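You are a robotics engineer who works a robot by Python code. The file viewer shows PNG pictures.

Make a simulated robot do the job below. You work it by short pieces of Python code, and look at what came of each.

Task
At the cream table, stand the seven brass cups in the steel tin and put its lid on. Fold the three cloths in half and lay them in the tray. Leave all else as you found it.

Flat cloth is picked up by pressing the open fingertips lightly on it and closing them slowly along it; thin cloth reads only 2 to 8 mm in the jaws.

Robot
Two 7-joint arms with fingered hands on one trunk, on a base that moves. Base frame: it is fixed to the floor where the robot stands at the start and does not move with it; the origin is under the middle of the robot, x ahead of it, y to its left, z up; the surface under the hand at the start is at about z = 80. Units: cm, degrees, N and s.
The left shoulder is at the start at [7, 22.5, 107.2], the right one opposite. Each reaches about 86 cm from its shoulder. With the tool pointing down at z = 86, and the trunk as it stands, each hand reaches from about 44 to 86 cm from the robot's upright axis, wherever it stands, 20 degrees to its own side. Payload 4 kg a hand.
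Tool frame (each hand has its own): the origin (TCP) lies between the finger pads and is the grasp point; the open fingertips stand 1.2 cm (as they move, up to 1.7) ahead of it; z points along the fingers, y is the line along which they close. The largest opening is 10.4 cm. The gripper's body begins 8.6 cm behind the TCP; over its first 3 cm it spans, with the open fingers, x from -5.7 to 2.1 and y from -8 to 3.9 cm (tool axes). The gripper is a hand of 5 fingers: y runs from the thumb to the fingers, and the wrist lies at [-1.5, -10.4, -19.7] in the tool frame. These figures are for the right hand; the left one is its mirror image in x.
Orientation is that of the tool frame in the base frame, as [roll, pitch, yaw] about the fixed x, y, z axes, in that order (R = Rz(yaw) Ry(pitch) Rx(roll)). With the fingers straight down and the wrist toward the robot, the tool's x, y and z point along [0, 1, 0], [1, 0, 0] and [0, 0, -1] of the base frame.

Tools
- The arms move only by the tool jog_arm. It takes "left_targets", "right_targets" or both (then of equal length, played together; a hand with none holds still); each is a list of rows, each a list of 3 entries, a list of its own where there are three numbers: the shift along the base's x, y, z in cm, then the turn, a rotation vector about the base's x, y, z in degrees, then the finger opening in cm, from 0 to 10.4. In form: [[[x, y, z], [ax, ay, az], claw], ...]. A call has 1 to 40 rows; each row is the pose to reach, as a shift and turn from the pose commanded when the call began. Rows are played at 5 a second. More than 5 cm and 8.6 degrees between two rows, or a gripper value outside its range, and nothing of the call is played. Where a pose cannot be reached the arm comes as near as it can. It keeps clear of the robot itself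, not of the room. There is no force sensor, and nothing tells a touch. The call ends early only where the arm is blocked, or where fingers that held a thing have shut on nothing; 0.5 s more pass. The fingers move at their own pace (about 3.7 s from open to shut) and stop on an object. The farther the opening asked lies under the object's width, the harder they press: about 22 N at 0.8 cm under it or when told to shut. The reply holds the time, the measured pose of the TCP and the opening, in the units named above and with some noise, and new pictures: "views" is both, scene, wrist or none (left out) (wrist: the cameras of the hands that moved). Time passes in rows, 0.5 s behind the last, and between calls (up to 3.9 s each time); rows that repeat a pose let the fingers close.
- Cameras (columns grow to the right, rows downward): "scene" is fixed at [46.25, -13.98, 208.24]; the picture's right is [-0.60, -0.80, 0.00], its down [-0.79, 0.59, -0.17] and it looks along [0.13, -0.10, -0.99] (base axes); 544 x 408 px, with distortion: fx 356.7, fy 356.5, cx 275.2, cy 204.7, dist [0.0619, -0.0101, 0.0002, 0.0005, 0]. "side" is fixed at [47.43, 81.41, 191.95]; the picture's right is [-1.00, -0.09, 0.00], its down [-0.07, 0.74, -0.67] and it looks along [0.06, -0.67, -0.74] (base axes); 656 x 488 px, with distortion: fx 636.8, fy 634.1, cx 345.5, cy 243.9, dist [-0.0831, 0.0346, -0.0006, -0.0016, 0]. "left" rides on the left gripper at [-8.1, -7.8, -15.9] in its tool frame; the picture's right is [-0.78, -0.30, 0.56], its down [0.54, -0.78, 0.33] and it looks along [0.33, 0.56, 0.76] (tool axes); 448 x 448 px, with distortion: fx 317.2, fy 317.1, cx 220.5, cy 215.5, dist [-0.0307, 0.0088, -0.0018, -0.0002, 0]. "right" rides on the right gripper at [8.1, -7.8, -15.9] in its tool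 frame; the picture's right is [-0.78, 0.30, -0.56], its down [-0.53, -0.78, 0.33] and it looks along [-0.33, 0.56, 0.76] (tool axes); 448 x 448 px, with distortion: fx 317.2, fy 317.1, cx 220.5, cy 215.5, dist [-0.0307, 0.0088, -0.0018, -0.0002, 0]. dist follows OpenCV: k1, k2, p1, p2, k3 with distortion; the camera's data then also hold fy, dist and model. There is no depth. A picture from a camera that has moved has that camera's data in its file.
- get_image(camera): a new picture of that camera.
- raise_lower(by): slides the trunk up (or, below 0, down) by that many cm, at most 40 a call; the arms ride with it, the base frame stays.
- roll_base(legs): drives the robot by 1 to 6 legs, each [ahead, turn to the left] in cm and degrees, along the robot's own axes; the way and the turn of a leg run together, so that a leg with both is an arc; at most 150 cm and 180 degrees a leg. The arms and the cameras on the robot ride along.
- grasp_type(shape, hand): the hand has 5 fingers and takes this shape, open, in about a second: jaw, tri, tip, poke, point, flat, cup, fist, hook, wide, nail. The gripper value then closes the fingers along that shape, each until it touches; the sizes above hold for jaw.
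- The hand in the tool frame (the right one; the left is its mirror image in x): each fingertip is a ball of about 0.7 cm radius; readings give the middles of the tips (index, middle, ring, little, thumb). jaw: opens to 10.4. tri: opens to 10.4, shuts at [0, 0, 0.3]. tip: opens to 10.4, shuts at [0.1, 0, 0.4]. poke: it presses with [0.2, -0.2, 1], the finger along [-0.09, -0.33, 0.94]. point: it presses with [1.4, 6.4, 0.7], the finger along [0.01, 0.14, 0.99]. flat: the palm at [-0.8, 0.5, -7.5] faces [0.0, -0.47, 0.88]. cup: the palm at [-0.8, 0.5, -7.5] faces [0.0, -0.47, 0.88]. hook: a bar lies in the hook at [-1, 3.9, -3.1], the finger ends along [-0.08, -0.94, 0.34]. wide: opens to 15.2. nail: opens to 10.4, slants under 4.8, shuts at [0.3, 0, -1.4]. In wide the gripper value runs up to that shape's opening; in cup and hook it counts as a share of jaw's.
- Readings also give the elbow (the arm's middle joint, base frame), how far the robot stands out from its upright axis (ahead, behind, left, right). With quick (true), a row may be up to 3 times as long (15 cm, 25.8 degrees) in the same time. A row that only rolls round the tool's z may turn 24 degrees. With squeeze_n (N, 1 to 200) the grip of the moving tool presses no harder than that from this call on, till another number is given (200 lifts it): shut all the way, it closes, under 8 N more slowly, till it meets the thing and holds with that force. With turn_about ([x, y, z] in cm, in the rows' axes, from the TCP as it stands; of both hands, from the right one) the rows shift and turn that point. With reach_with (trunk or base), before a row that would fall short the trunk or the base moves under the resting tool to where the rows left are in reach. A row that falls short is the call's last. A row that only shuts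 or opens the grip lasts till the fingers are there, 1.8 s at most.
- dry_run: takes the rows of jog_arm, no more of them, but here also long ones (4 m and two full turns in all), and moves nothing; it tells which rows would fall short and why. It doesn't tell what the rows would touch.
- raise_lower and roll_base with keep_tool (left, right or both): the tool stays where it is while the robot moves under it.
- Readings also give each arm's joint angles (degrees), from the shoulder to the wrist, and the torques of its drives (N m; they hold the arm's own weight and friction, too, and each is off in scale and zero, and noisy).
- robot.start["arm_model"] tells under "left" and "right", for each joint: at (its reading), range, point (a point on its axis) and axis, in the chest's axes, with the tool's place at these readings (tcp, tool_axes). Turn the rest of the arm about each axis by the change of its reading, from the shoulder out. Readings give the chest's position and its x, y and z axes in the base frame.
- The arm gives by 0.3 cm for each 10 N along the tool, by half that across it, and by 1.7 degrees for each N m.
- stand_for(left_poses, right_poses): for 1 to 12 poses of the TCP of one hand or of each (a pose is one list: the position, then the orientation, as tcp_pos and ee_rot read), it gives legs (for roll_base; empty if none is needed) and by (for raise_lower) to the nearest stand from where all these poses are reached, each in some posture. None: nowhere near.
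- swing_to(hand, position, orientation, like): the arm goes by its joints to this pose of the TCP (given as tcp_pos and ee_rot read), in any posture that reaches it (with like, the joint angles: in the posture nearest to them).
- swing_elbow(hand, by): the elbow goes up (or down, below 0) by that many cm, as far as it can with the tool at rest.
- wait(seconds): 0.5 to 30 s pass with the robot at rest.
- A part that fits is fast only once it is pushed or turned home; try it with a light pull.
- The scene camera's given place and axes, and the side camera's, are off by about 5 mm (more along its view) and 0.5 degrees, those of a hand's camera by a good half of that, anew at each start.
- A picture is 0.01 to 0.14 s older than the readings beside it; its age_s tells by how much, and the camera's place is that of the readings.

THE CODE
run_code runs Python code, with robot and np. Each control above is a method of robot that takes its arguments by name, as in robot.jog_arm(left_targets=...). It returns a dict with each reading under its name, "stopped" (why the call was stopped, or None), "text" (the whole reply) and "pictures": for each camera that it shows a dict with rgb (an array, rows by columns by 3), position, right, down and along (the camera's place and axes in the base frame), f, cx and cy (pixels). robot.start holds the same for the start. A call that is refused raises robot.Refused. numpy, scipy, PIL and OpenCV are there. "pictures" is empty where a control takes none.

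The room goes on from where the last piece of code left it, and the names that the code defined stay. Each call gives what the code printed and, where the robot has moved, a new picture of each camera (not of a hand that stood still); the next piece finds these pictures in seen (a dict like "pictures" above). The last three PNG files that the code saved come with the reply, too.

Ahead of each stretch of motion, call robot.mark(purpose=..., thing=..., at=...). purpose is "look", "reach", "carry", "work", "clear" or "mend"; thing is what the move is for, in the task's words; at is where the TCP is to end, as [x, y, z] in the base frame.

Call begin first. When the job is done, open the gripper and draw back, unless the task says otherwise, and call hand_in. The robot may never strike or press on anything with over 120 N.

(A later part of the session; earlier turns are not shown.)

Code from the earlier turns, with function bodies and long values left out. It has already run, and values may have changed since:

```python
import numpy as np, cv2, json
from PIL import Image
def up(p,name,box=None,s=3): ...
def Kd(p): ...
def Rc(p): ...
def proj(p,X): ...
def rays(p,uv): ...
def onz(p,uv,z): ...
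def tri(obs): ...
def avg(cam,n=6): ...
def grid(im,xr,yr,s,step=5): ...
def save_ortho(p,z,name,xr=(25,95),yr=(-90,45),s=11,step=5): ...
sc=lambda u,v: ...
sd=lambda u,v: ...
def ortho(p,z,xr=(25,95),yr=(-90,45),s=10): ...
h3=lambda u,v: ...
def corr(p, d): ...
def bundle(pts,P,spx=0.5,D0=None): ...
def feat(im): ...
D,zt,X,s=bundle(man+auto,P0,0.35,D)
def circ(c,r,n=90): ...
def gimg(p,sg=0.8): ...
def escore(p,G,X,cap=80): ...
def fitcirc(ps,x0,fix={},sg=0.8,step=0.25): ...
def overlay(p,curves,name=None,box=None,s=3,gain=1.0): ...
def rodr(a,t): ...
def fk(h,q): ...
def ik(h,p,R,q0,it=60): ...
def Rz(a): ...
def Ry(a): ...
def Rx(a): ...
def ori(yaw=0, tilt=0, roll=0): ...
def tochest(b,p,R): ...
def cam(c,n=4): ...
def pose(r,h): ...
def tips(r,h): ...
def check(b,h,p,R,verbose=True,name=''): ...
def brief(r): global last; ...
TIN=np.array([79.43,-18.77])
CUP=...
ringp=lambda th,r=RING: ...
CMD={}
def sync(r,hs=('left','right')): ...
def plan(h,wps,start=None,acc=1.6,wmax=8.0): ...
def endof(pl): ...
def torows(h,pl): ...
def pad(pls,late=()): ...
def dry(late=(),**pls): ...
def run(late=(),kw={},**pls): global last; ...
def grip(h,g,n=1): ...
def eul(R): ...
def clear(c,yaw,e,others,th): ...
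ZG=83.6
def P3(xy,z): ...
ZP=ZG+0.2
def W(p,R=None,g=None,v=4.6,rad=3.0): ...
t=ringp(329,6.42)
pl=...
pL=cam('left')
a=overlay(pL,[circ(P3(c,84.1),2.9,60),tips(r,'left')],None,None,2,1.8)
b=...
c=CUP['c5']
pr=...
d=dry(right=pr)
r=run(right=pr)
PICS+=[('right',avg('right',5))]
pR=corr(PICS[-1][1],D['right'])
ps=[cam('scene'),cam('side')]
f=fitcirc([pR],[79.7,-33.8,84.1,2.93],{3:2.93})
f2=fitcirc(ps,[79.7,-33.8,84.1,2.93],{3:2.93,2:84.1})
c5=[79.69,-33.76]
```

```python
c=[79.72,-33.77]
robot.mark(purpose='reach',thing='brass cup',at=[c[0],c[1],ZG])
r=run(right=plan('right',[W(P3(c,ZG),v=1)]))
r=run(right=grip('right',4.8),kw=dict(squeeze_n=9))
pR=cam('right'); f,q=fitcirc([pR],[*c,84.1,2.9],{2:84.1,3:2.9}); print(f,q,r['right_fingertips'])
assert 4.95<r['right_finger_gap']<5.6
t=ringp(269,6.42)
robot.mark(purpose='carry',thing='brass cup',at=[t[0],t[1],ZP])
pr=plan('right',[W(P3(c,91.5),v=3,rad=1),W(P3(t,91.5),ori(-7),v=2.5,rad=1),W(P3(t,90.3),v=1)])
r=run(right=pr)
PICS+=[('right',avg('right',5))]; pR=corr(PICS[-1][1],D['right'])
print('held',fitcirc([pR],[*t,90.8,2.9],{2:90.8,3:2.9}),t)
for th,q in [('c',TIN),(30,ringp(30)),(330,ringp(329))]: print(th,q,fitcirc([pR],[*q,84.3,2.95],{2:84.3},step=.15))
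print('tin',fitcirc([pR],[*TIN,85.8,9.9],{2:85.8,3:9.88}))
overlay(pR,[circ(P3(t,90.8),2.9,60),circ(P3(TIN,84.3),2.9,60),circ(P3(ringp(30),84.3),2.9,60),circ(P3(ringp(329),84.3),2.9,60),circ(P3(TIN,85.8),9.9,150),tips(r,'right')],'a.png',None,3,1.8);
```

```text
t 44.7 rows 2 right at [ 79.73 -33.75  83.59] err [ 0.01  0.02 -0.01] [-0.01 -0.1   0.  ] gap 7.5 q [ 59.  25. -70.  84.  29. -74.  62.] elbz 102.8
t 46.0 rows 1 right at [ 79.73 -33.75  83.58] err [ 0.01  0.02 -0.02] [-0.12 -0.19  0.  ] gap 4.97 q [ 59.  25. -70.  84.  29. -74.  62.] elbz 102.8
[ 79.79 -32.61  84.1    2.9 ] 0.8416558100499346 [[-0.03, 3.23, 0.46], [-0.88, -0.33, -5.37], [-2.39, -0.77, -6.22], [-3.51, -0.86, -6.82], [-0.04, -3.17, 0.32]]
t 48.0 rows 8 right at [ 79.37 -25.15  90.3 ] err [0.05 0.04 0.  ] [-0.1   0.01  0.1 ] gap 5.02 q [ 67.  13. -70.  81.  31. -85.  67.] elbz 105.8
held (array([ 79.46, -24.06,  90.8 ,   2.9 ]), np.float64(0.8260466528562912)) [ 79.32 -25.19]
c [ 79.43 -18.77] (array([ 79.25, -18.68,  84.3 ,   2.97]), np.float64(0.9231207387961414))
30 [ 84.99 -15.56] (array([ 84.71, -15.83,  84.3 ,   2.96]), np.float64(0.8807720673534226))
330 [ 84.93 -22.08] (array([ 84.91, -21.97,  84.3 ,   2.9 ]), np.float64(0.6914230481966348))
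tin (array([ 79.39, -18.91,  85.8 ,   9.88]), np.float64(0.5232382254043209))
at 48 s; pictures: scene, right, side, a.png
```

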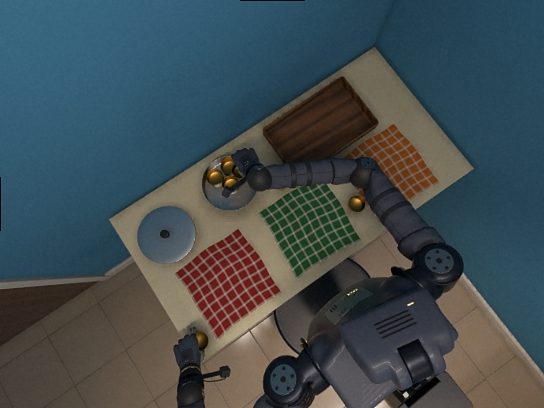

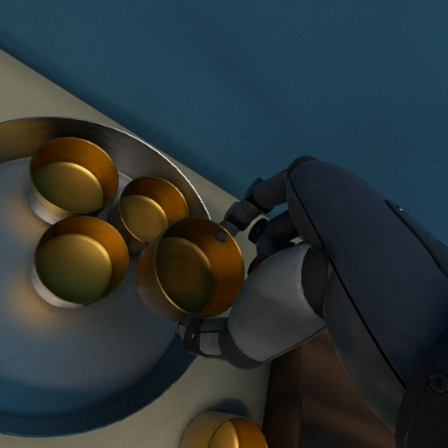

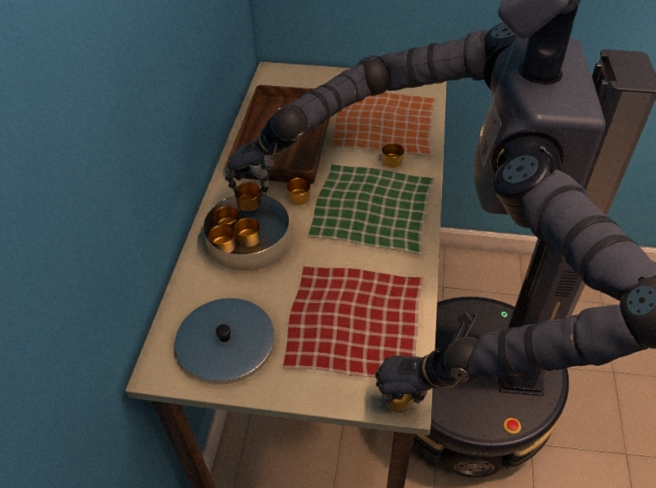

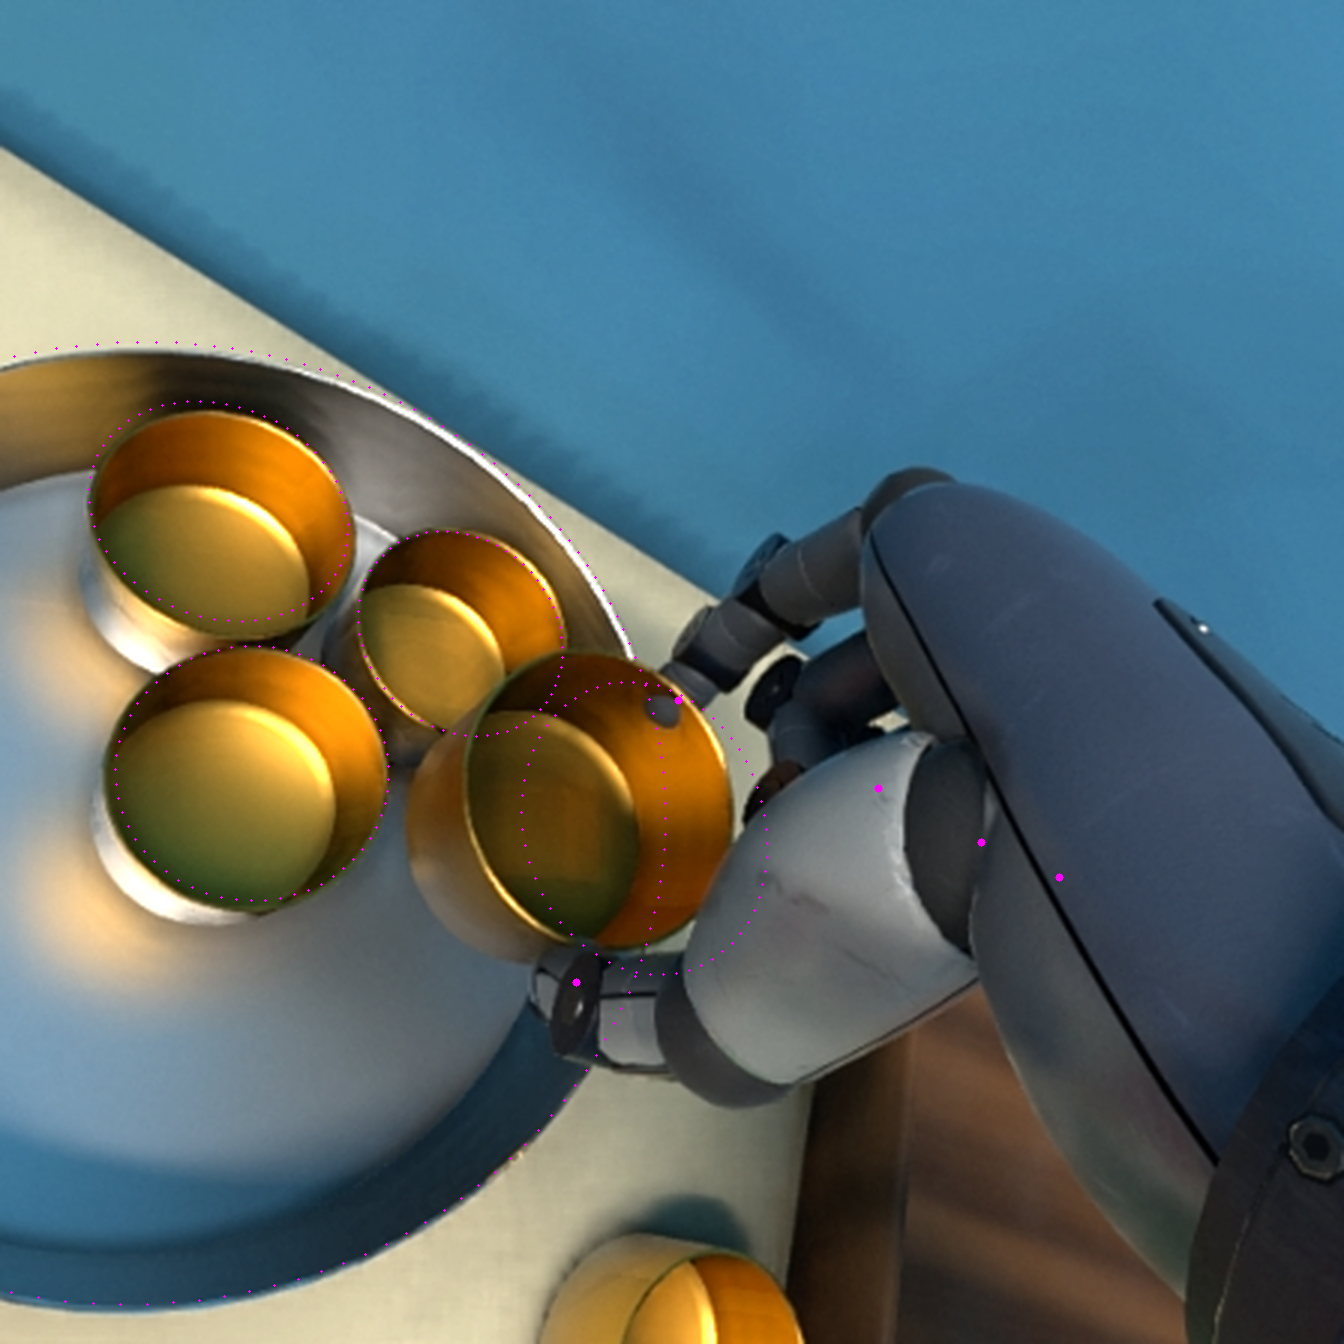

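```python
h=[79.46,-24.06]
print('floor',fitcirc([pR],[*h,87.1,2.65],{2:87.05},step=.12))
overlay(pR,[circ(P3(h,90.8),2.9,60),circ(P3(h,86.9),2.7,60)],'b.png',(110,190,280,350),6,2.0)
tc=np.array([79.25,-25.05]); t=tc-np.array([-0.04,1.09])
robot.mark(purpose='carry',thing='brass cup',at=[t[0],t[1],ZP])
pr=plan('right',[W(P3(t,90.1),ori(-1),v=1.2,rad=.3),W(P3(t,ZP),v=1.3)])
r=run(right=pr)
pR=cam('right'); print('held',fitcirc([pR],[*tc,84.3,2.9],{2:84.3,3:2.9}),tc)
print('tin',fitcirc([pR],[*TIN,85.8,9.9],{2:85.8,3:9.88}))
overlay(pR,[circ(P3(tc,84.3),2.9,60),circ(P3(TIN,84.3),2.9,60),circ(P3(ringp(329),84.3),2.9,60),circ(P3(TIN,85.8),9.9,150),tips(r,'right')],'a.png',None,3,1.8);
```

```text
floor (array([ 79.51, -24.27,  87.05,   2.89]), np.float64(0.6183663872192716))
t 50.1 rows 8 right at [ 79.34 -26.11  83.91] err [0.05 0.03 0.11] [ 0.19 -0.3  -0.1 ] gap 5.03 q [ 61.  16. -72.  79.  28. -74.  63.] elbz 102.7
held (array([ 79.39, -25.17,  84.3 ,   2.9 ]), np.float64(0.7495665379305504)) [ 79.25 -25.05]
tin (array([ 79.32, -18.87,  85.8 ,   9.88]), np.float64(0.49688090707546245))
at 50 s; pictures: scene, right, side, b.png, a.png
```

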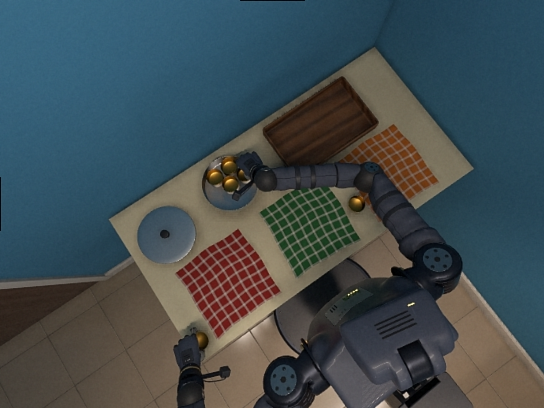

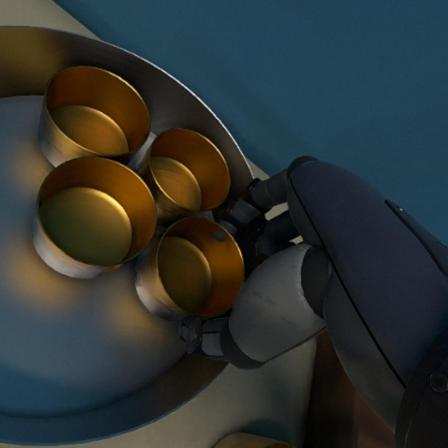

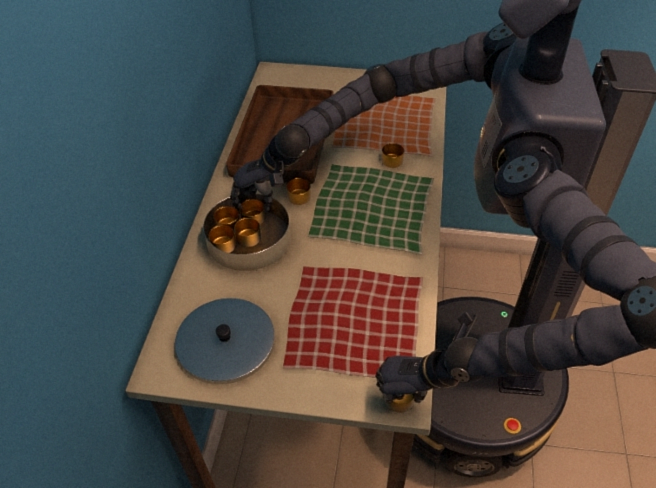

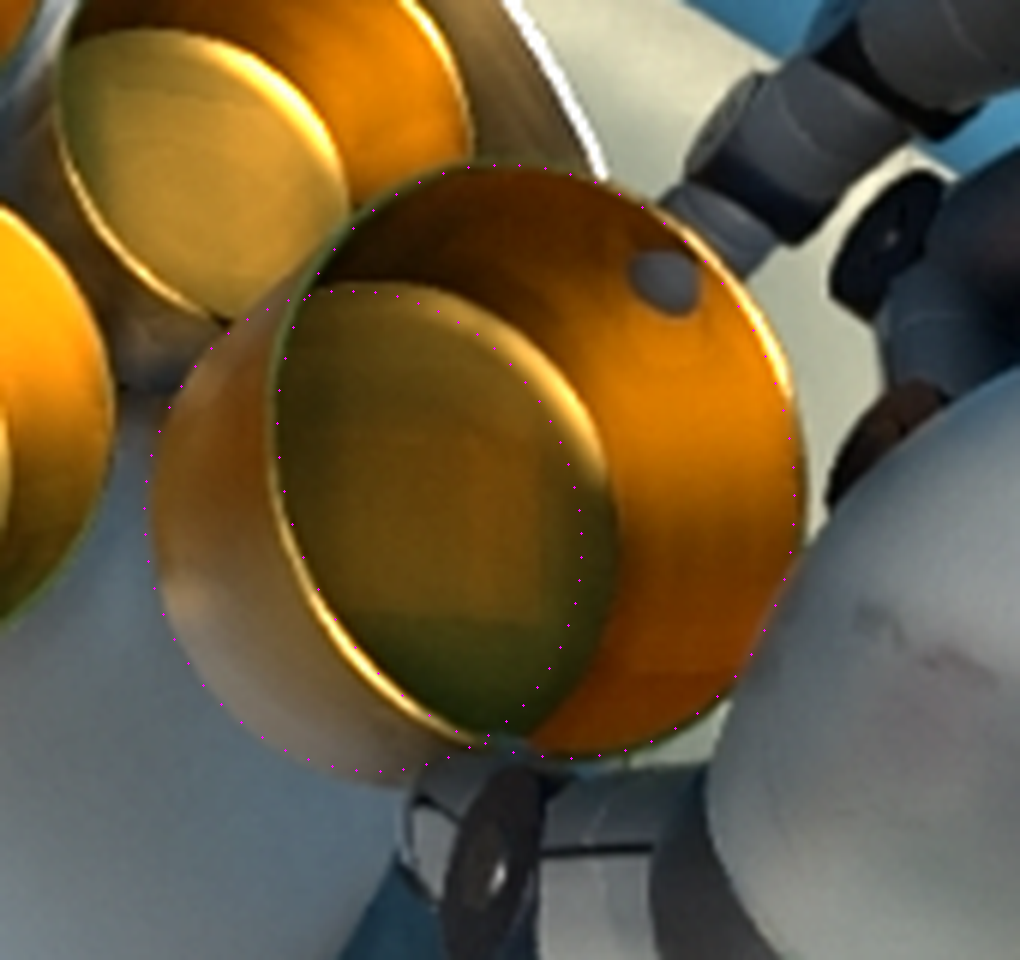

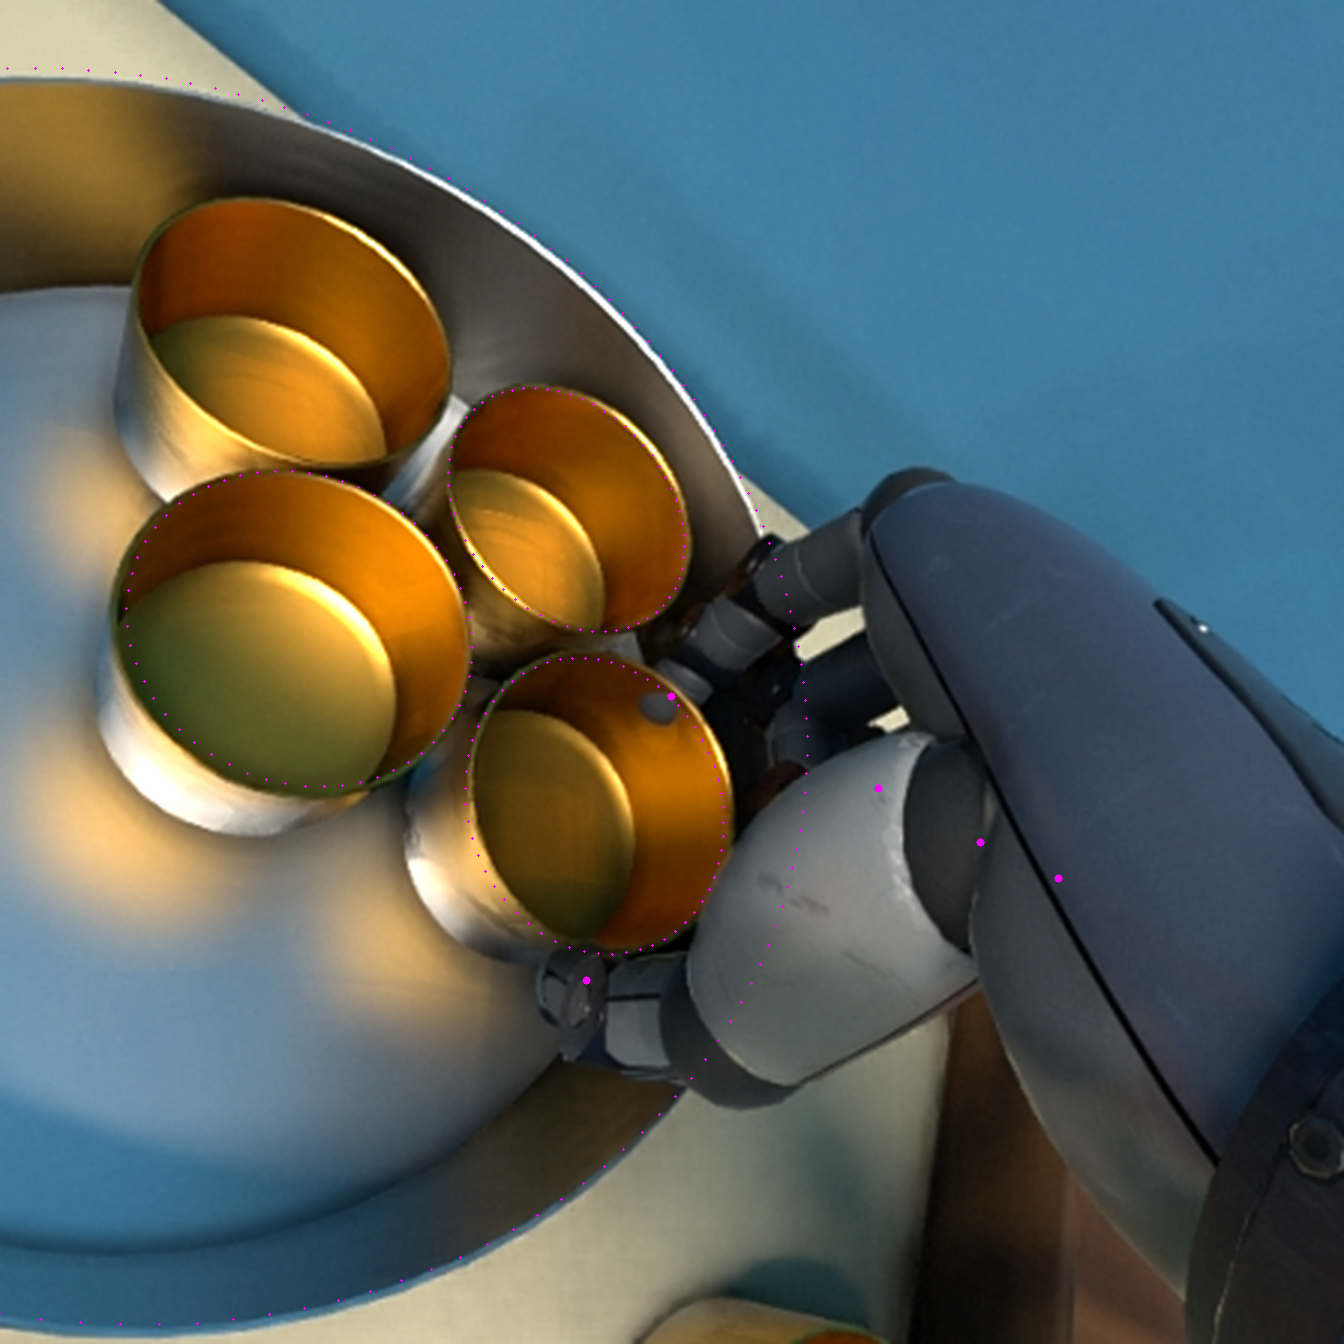

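```python
robot.mark(purpose='clear',thing='brass cup',at=list(map(float,CMD['right']['p'])))
r=run(right=grip('right',6.4))
print(r['right_fingertips'])
pR=cam('right'); print('cup',fitcirc([pR],[*tc,84.3,2.9],{2:84.3,3:2.9}),tc)
overlay(pR,[circ(P3(tc,84.3),2.9,60),tips(r,'right')],'a.png',(90,150,310,390),5,2.2);
```

```text
t 51.6 rows 1 right at [ 79.35 -26.09  83.82] err [0.06 0.05 0.02] [ 0.19 -0.3  -0.1 ] gap 6.33 q [ 60.  16. -72.  79.  28. -74.  63.] elbz 102.7
[[0.05, 3.87, 0.4], [-0.94, -0.42, -4.83], [-2.51, -0.67, -5.74], [-3.72, -0.74, -6.3], [-0.03, -4.05, 0.33]]
cup (array([ 79.38, -25.1 ,  84.3 ,   2.9 ]), np.float64(0.7495522841654834)) [ 79.25 -25.05]
at 52 s; pictures: scene, right, side, a.png
```

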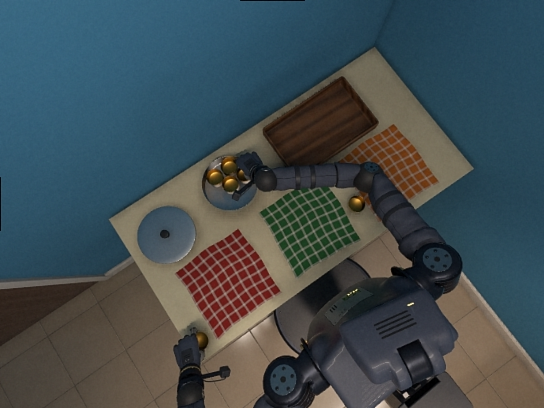

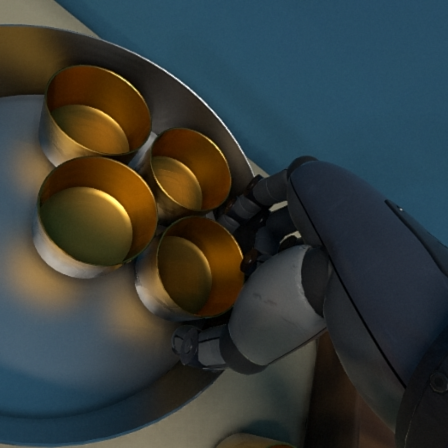

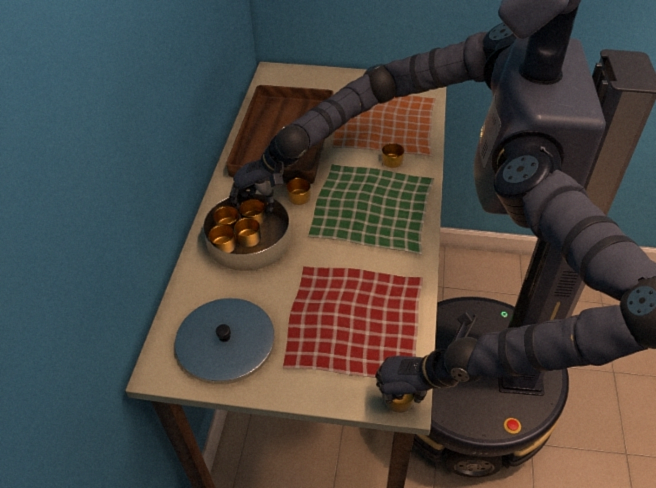

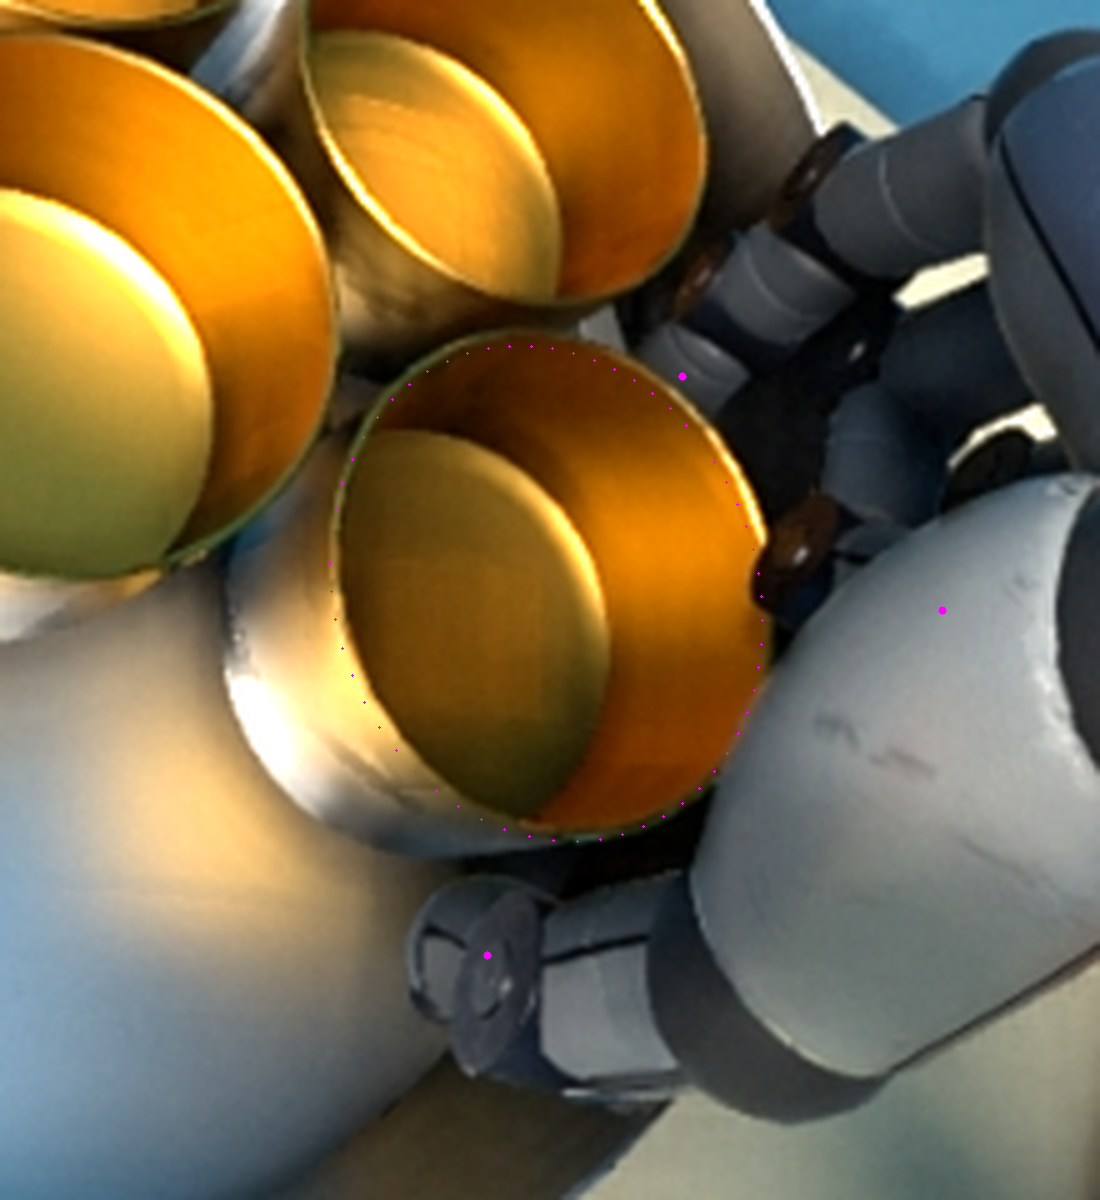

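```python
pL=cam('left'); f,q=fitcirc([pL],[42.35,20.45,84.1,2.9],{2:84.1,3:2.9}); off=f[:2]-pose(last,'left')[0][:2]
offl=Rz(15)[:2,:2]@off; print('offset (along, across)',offl,q)
TIN=np.array([79.37,-18.82])
tc=ringp(210,6.42); t=tc-Rz(-69)[:2,:2]@offl; c=CUP['c7']
robot.mark(purpose='carry',thing='brass cup',at=[t[0],t[1],ZP])
pr=plan('right',[W(P3(CMD['right']['p'],88),v=2,rad=.5),W(P3(CMD['right']['p'],92),v=3.5,rad=2.5),W(P3(c,92.5),ori(48),7.9,v=4,rad=2),W(P3(c,88),v=1.8,rad=.5),W(P3(c,ZG),v=1.6)],wmax=7)
pl=plan('left',[W(P3(CMD['left']['p'],93),v=3.5,rad=5),W(P3(t,93),ori(-69),v=4,rad=1.5),W(P3(t,89),v=1.3,rad=.5),W(P3(t,ZP),v=1.4)],wmax=7)
pl=[(CMD['left']['p'],CMD['left']['R'],CMD['left']['g'])]*2+pl
d=dry(left=pl,right=pr)
assert 'every row is in reach' in d['text']
r=run(left=pl,right=pr)
pL=cam('left');pR=cam('right')
print('L',fitcirc([pL],[*tc,84.3,2.9],{2:84.3,3:2.9}),tc)
print('R',fitcirc([pR],[*c,84.1,2.9],{2:84.1,3:2.9}),c)
a=overlay(pR,[circ(P3(c,84.1),2.9,60),tips(r,'right')],None,None,2,1.8)
b=overlay(pL,[circ(P3(tc,84.3),2.9,60),circ(P3(TIN,84.3),2.9,60),circ(P3(TIN,85.8),9.9,150),tips(r,'left')],None,None,2,1.8)
Image.fromarray(np.hstack([b,a])).save('a.png')
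```

```text
offset (along, across) [ 0.06 -0.3 ] 0.7435125992435625
dry: every row is in reach
left fingertips at the last pose, as now bent (base frame): [[75.2, -24.9, 83.4], [74.8, -21.3, 89.6], [76.3, -20.5, 90.3], [77.3, -20.0, 90.9], [72.7, -18.6, 83.5]]
right fingertips at the last pose, as now bent (base frame): [[49.1, -47.2, 83.2], [47.0, -51.0, 88.4], [48.1, -52.2, 89.4], [48.8, -53.2, 89.9], [43.9, -53.1, 83.3]]
t 57.0 rows 25 left at [ 74.05 -21.89  83.95] err [-0.02 -0.02  0.15] [-0.15 -0.16 -0.1 ] gap 5.23 q [ 56.  22. -62.  78.  72. -61. -25.] elbz 101.7
t 57.0 rows 25 right at [ 46.5  -50.08  83.6 ] err [-0.1   0.04  0.  ] [ 0.06  0.22 -0.1 ] gap 7.96 q [ 37.  94. -77. 138.  57. -25.   6.] elbz 118.7
L (array([ 73.8 , -22.03,  84.3 ,   2.9 ]), np.float64(0.6278436830882572)) [ 73.81 -22.03]
R (array([ 46.43, -50.47,  84.1 ,   2.9 ]), np.float64(0.6339988343191073)) [46.6, -50.12]
at 57 s; pictures: scene, right, left, side, a.png
```

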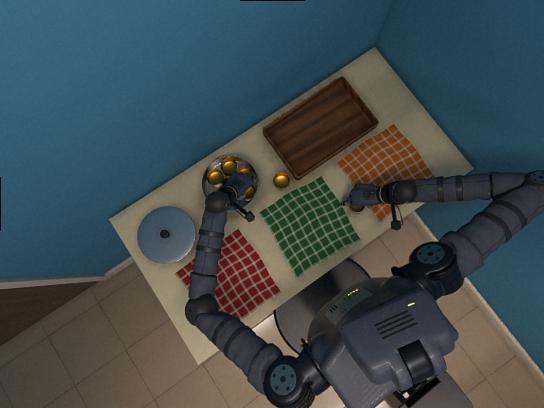

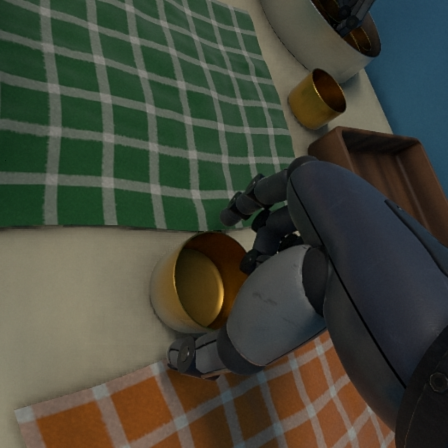

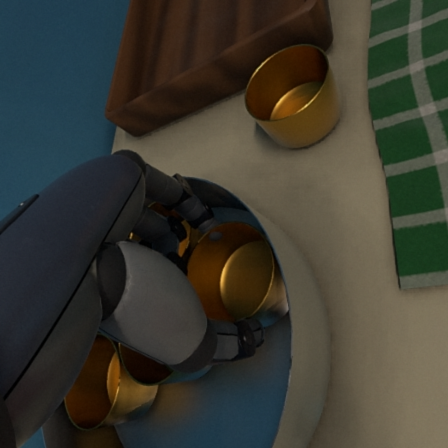

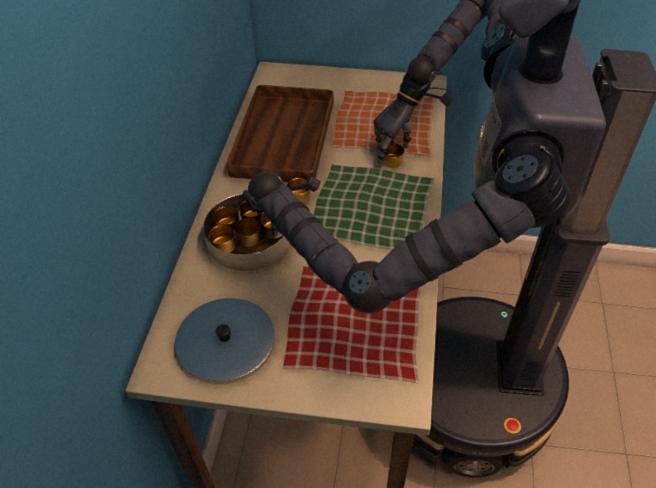

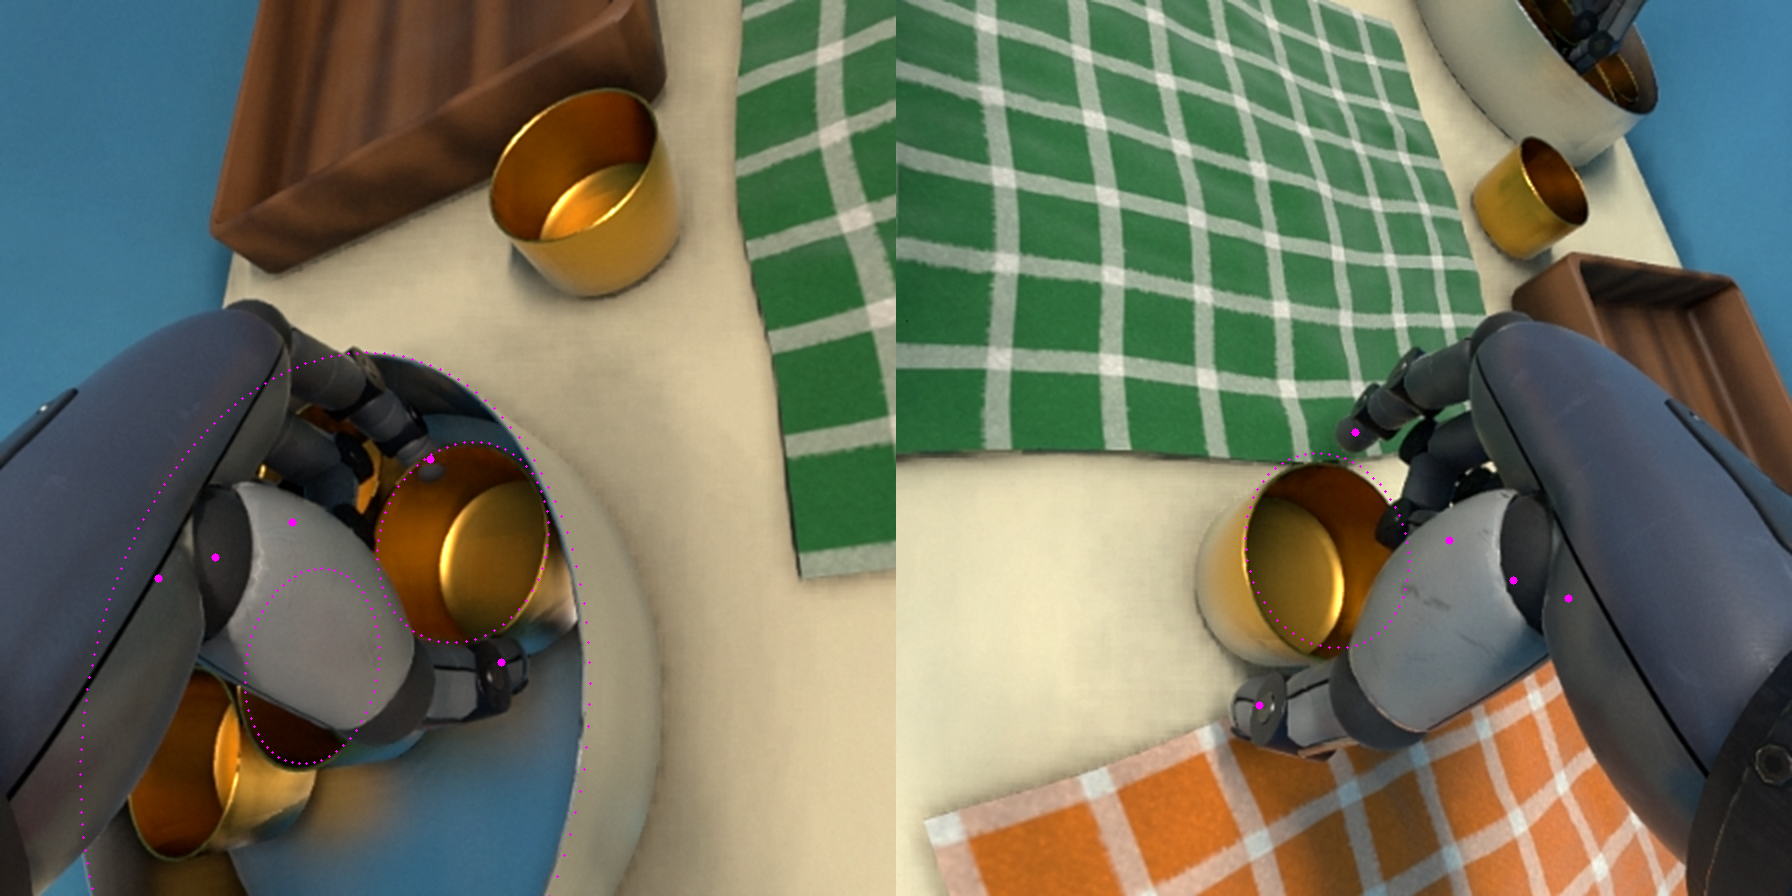

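```python
robot.mark(purpose='clear',thing='brass cup',at=list(map(float,CMD['left']['p'])))
r=run(left=grip('left',6.5),right=grip('right',4.8),kw=dict(squeeze_n=9))
PICS+=[('left',avg('left',5)),('right',avg('right',5))]
pL=corr(PICS[-2][1],D['left']);pR=corr(PICS[-1][1],D['right'])
print('L',fitcirc([pL],[*tc,84.3,2.9],{2:84.3,3:2.9}),tc,r['left_fingertips'])
print('c4',fitcirc([pL],[*CUP['c4'],84.1,2.9],{2:84.1,3:2.92}))
f,q=fitcirc([pR],[46.5,-50.3,84.1,2.9],{2:84.1,3:2.9}); off=f[:2]-pose(last,'right')[0][:2]
offr=Rz(-48)[:2,:2]@off; print('offset (along, across)',offr,q)
assert 5.0<r['right_finger_gap']<5.6
tc=ringp(151,6.42); t=tc-Rz(52)[:2,:2]@offr
LID=np.array([78.71,10.03])
robot.mark(purpose='carry',thing='brass cup',at=[t[0],t[1],ZP])
pl=plan('left',[W(P3(CMD['left']['p'],88),v=2,rad=.5),W(P3(CMD['left']['p'],93),v=3.5,rad=3),W(P3(LID,95),ori(-25),6.0,v=4.3,rad=3),W(P3(LID,91),v=2)],wmax=7)
pr=plan('right',[W(P3(CMD['right']['p'],93),v=3.5,rad=5),W(P3(t,93),ori(52),v=4,rad=1.5),W(P3(t,89),v=1.3,rad=.5),W(P3(t,ZP),v=1.4)],wmax=7)
pr=[(CMD['right']['p'],CMD['right']['R'],CMD['right']['g'])]*3+pr
d=dry(left=pl,right=pr)
assert 'every row is in reach' in d['text']
r=run(left=pl,right=pr)
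pR=cam('right')
print('R',fitcirc([pR],[*tc,84.3,2.9],{2:84.3,3:2.9}),tc)
overlay(pR,[circ(P3(tc,84.3),2.9,60),circ(P3(TIN,84.3),2.9,60),circ(P3(TIN,85.8),9.9,150),tips(r,'right')],'a.png',None,2,1.8);
```

```text
t 58.5 rows 1 left at [ 74.06 -21.86  83.76] err [-0.01  0.01 -0.04] [-0.15 -0.17 -0.  ] gap 6.73 q [ 56.  22. -62.  78.  72. -61. -25.] elbz 101.6
t 58.5 rows 1 right at [ 46.53 -50.09  83.57] err [-0.07  0.03 -0.03] [ 0.06  0.22 -0.1 ] gap 5.21 q [ 37.  94. -77. 138.  57. -25.   6.] elbz 118.7
L (array([ 73.73, -21.94,  84.3 ,   2.9 ]), np.float64(0.569672503796114)) [ 73.81 -22.03] [[0.0, 3.97, 0.33], [0.89, -0.41, -4.78], [2.55, -0.7, -5.62], [3.69, -0.78, -6.22], [-0.08, -4.11, 0.27]]
c4 (array([ 69.52, -34.14,  84.1 ,   2.92]), np.float64(0.8976352256750382))
offset (along, across) [-0.06 -0.15] 0.6127470405923704
dry: every row is in reach
left fingertips at the last pose, as now bent (base frame): [[82.3, 8.4, 90.6], [78.7, 11.1, 95.8], [79.1, 12.7, 96.6], [79.5, 13.8, 97.2], [74.9, 11.7, 90.7]]
right fingertips at the last pose, as now bent (base frame): [[75.7, -12.9, 83.4], [74.2, -16.4, 89.1], [75.2, -17.6, 89.9], [76.0, -18.4, 90.5], [71.6, -18.2, 83.5]]
t 63.8 rows 24 left at [78.7  10.06 91.  ] err [-0.01  0.03  0.  ] [-0.18  0.08  0.2 ] gap 5.95 q [ 54.  54. -49.  84.  72. -61.  -4.] elbz 107.2
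t 63.8 rows 24 right at [ 73.68 -15.57  83.89] err [0.01 0.   0.09] [ 0.16 -0.12  0.2 ] gap 5.19 q [ 62.  12. -74.  77.  55. -56.  10.] elbz 103.1
R (array([ 73.88, -15.61,  84.3 ,   2.9 ]), np.float64(0.5911231879927309)) [ 73.75 -15.71]
at 64 s; pictures: scene, right, left, side, a.png
```

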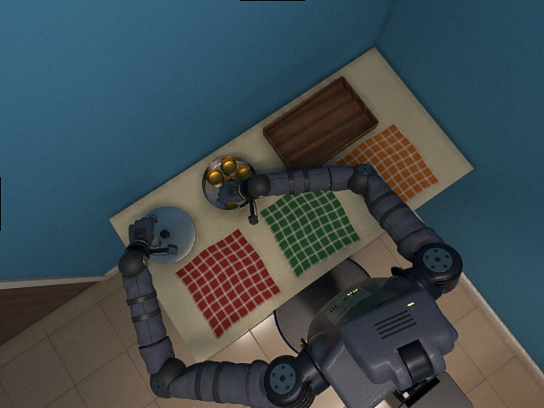

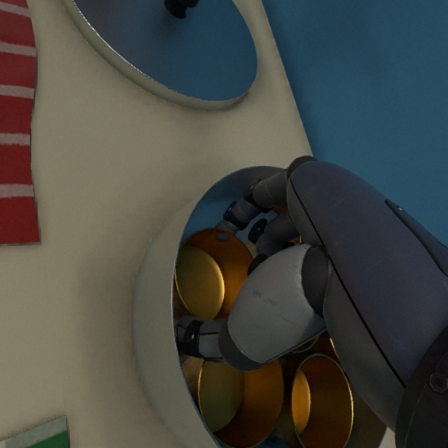

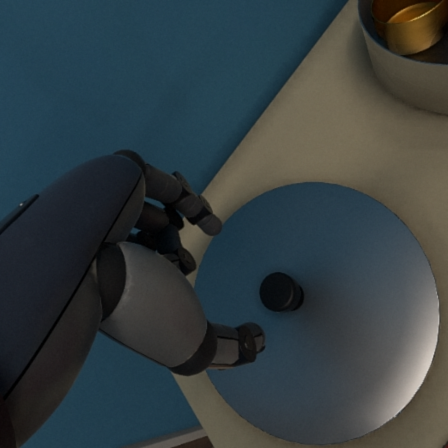

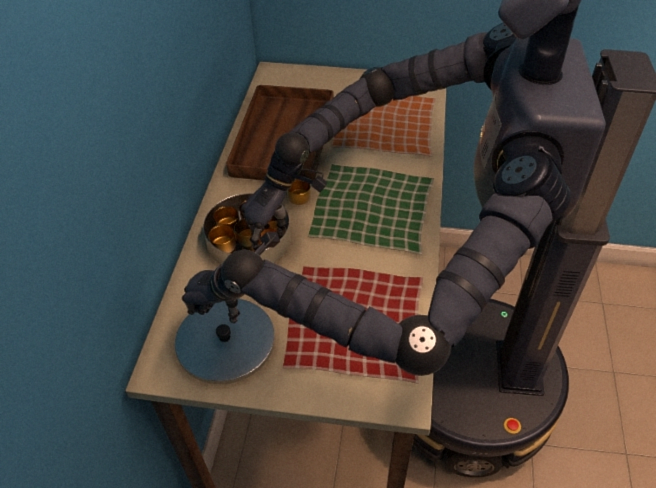

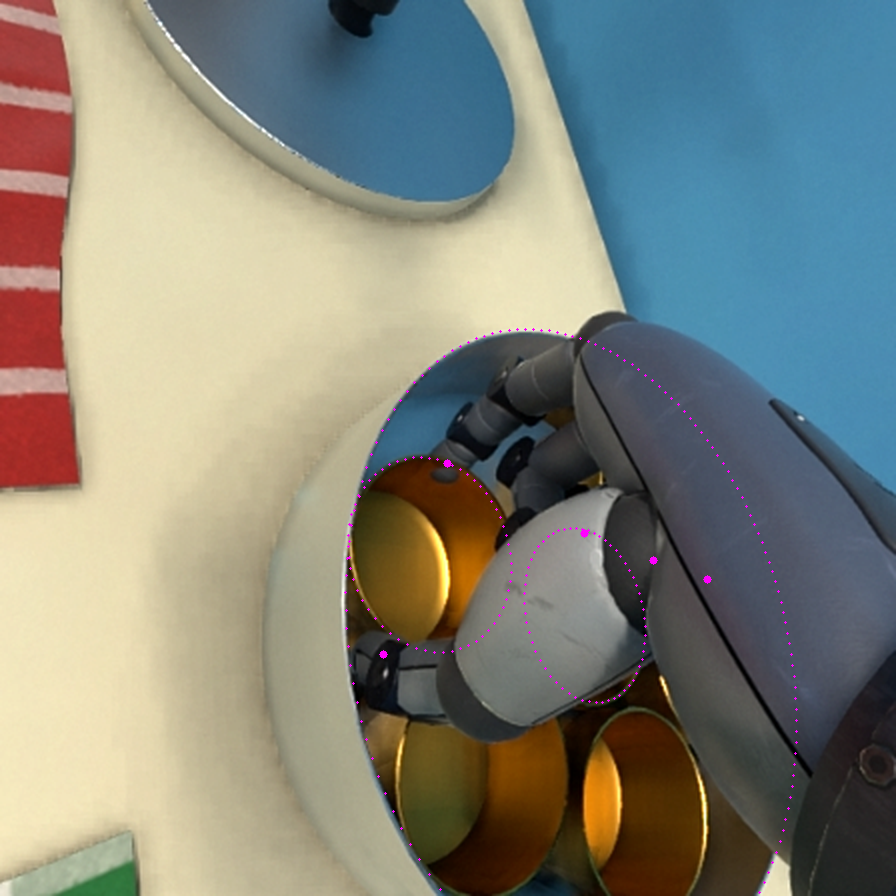

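```python
robot.mark(purpose='clear',thing='brass cup',at=list(map(float,CMD['right']['p'])))
r=run(right=grip('right',6.4))
c=np.array([69.36,-34.22]); g=c+[0,0.6]
robot.mark(purpose='reach',thing='brass cup',at=[g[0],g[1],ZG])
pr=plan('right',[W(P3(CMD['right']['p'],88),v=2,rad=.5),W(P3(CMD['right']['p'],92),v=3.5,rad=2.5),W(P3(g,92.5),ori(0),7.7,v=4,rad=1.5),W(P3(g,88),v=1.6,rad=.5),W(P3(g,ZG),v=1.6)],wmax=6.5)
r=run(right=pr)
PICS+=[('right',avg('right',5)),('left',avg('left',8))]
pR=corr(PICS[-2][1],D['right'])
print('R',fitcirc([pR],[*c,84.1,2.9],{2:84.1,3:2.9}),c)
ps=[cam('scene',6),cam('side',6)]
IN={}
for th,q in [('c',TIN)]+[(a,ringp(a)) for a in (30,330,270,210,150)]:
    f,s_=fitcirc(ps,[*q,84.3,2.95],{2:84.3,3:2.93},step=.12); IN[th]=f[:2]; print(th,q,f,round(s_,2))
cur=[circ(P3(v,84.3),2.93,24) for v in IN.values()]+[circ(P3(ringp(90),84.3),2.93,24),circ(P3(TIN,85.8),9.9,60)]
a=overlay(ps[0],cur,None,(190,143,270,223),10,1.4); b=overlay(ps[1],cur,None,(197,180,297,280),8,1.4)
Image.fromarray(np.hstack([a,b])).save('a.png')
```

```text
t 65.1 rows 1 right at [ 73.71 -15.57  83.77] err [ 0.04  0.   -0.03] [ 0.16 -0.12  0.2 ] gap 6.53 q [ 62.  12. -74.  77.  55. -56.  10.] elbz 103.0
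t 69.3 rows 18 right at [ 69.43 -33.6   83.59] err [ 0.07  0.02 -0.01] [ 0.  -0.   0.1] gap 7.74 q [ 54.  35. -72. 108.  27. -80.  69.] elbz 101.8
R (array([ 69.29, -34.01,  84.1 ,   2.9 ]), np.float64(0.6069191885242946)) [ 69.36 -34.22]
c [ 79.37 -18.82] [ 79.24 -18.45  84.3    2.93] 0.77
30 [ 84.93 -15.61] [ 84.94 -16.17  84.3    2.93] 0.83
330 [ 84.93 -22.03] [ 84.94 -22.03  84.3    2.93] 0.82
270 [ 79.37 -25.24] [ 79.52 -25.12  84.3    2.93] 0.81
210 [ 73.81 -22.03] [ 73.2  -22.5   84.3    2.93] 0.81
150 [ 73.81 -15.61] [ 73.96 -15.37  84.3    2.93] 0.85
at 69 s; pictures: scene, right, side, a.png
```

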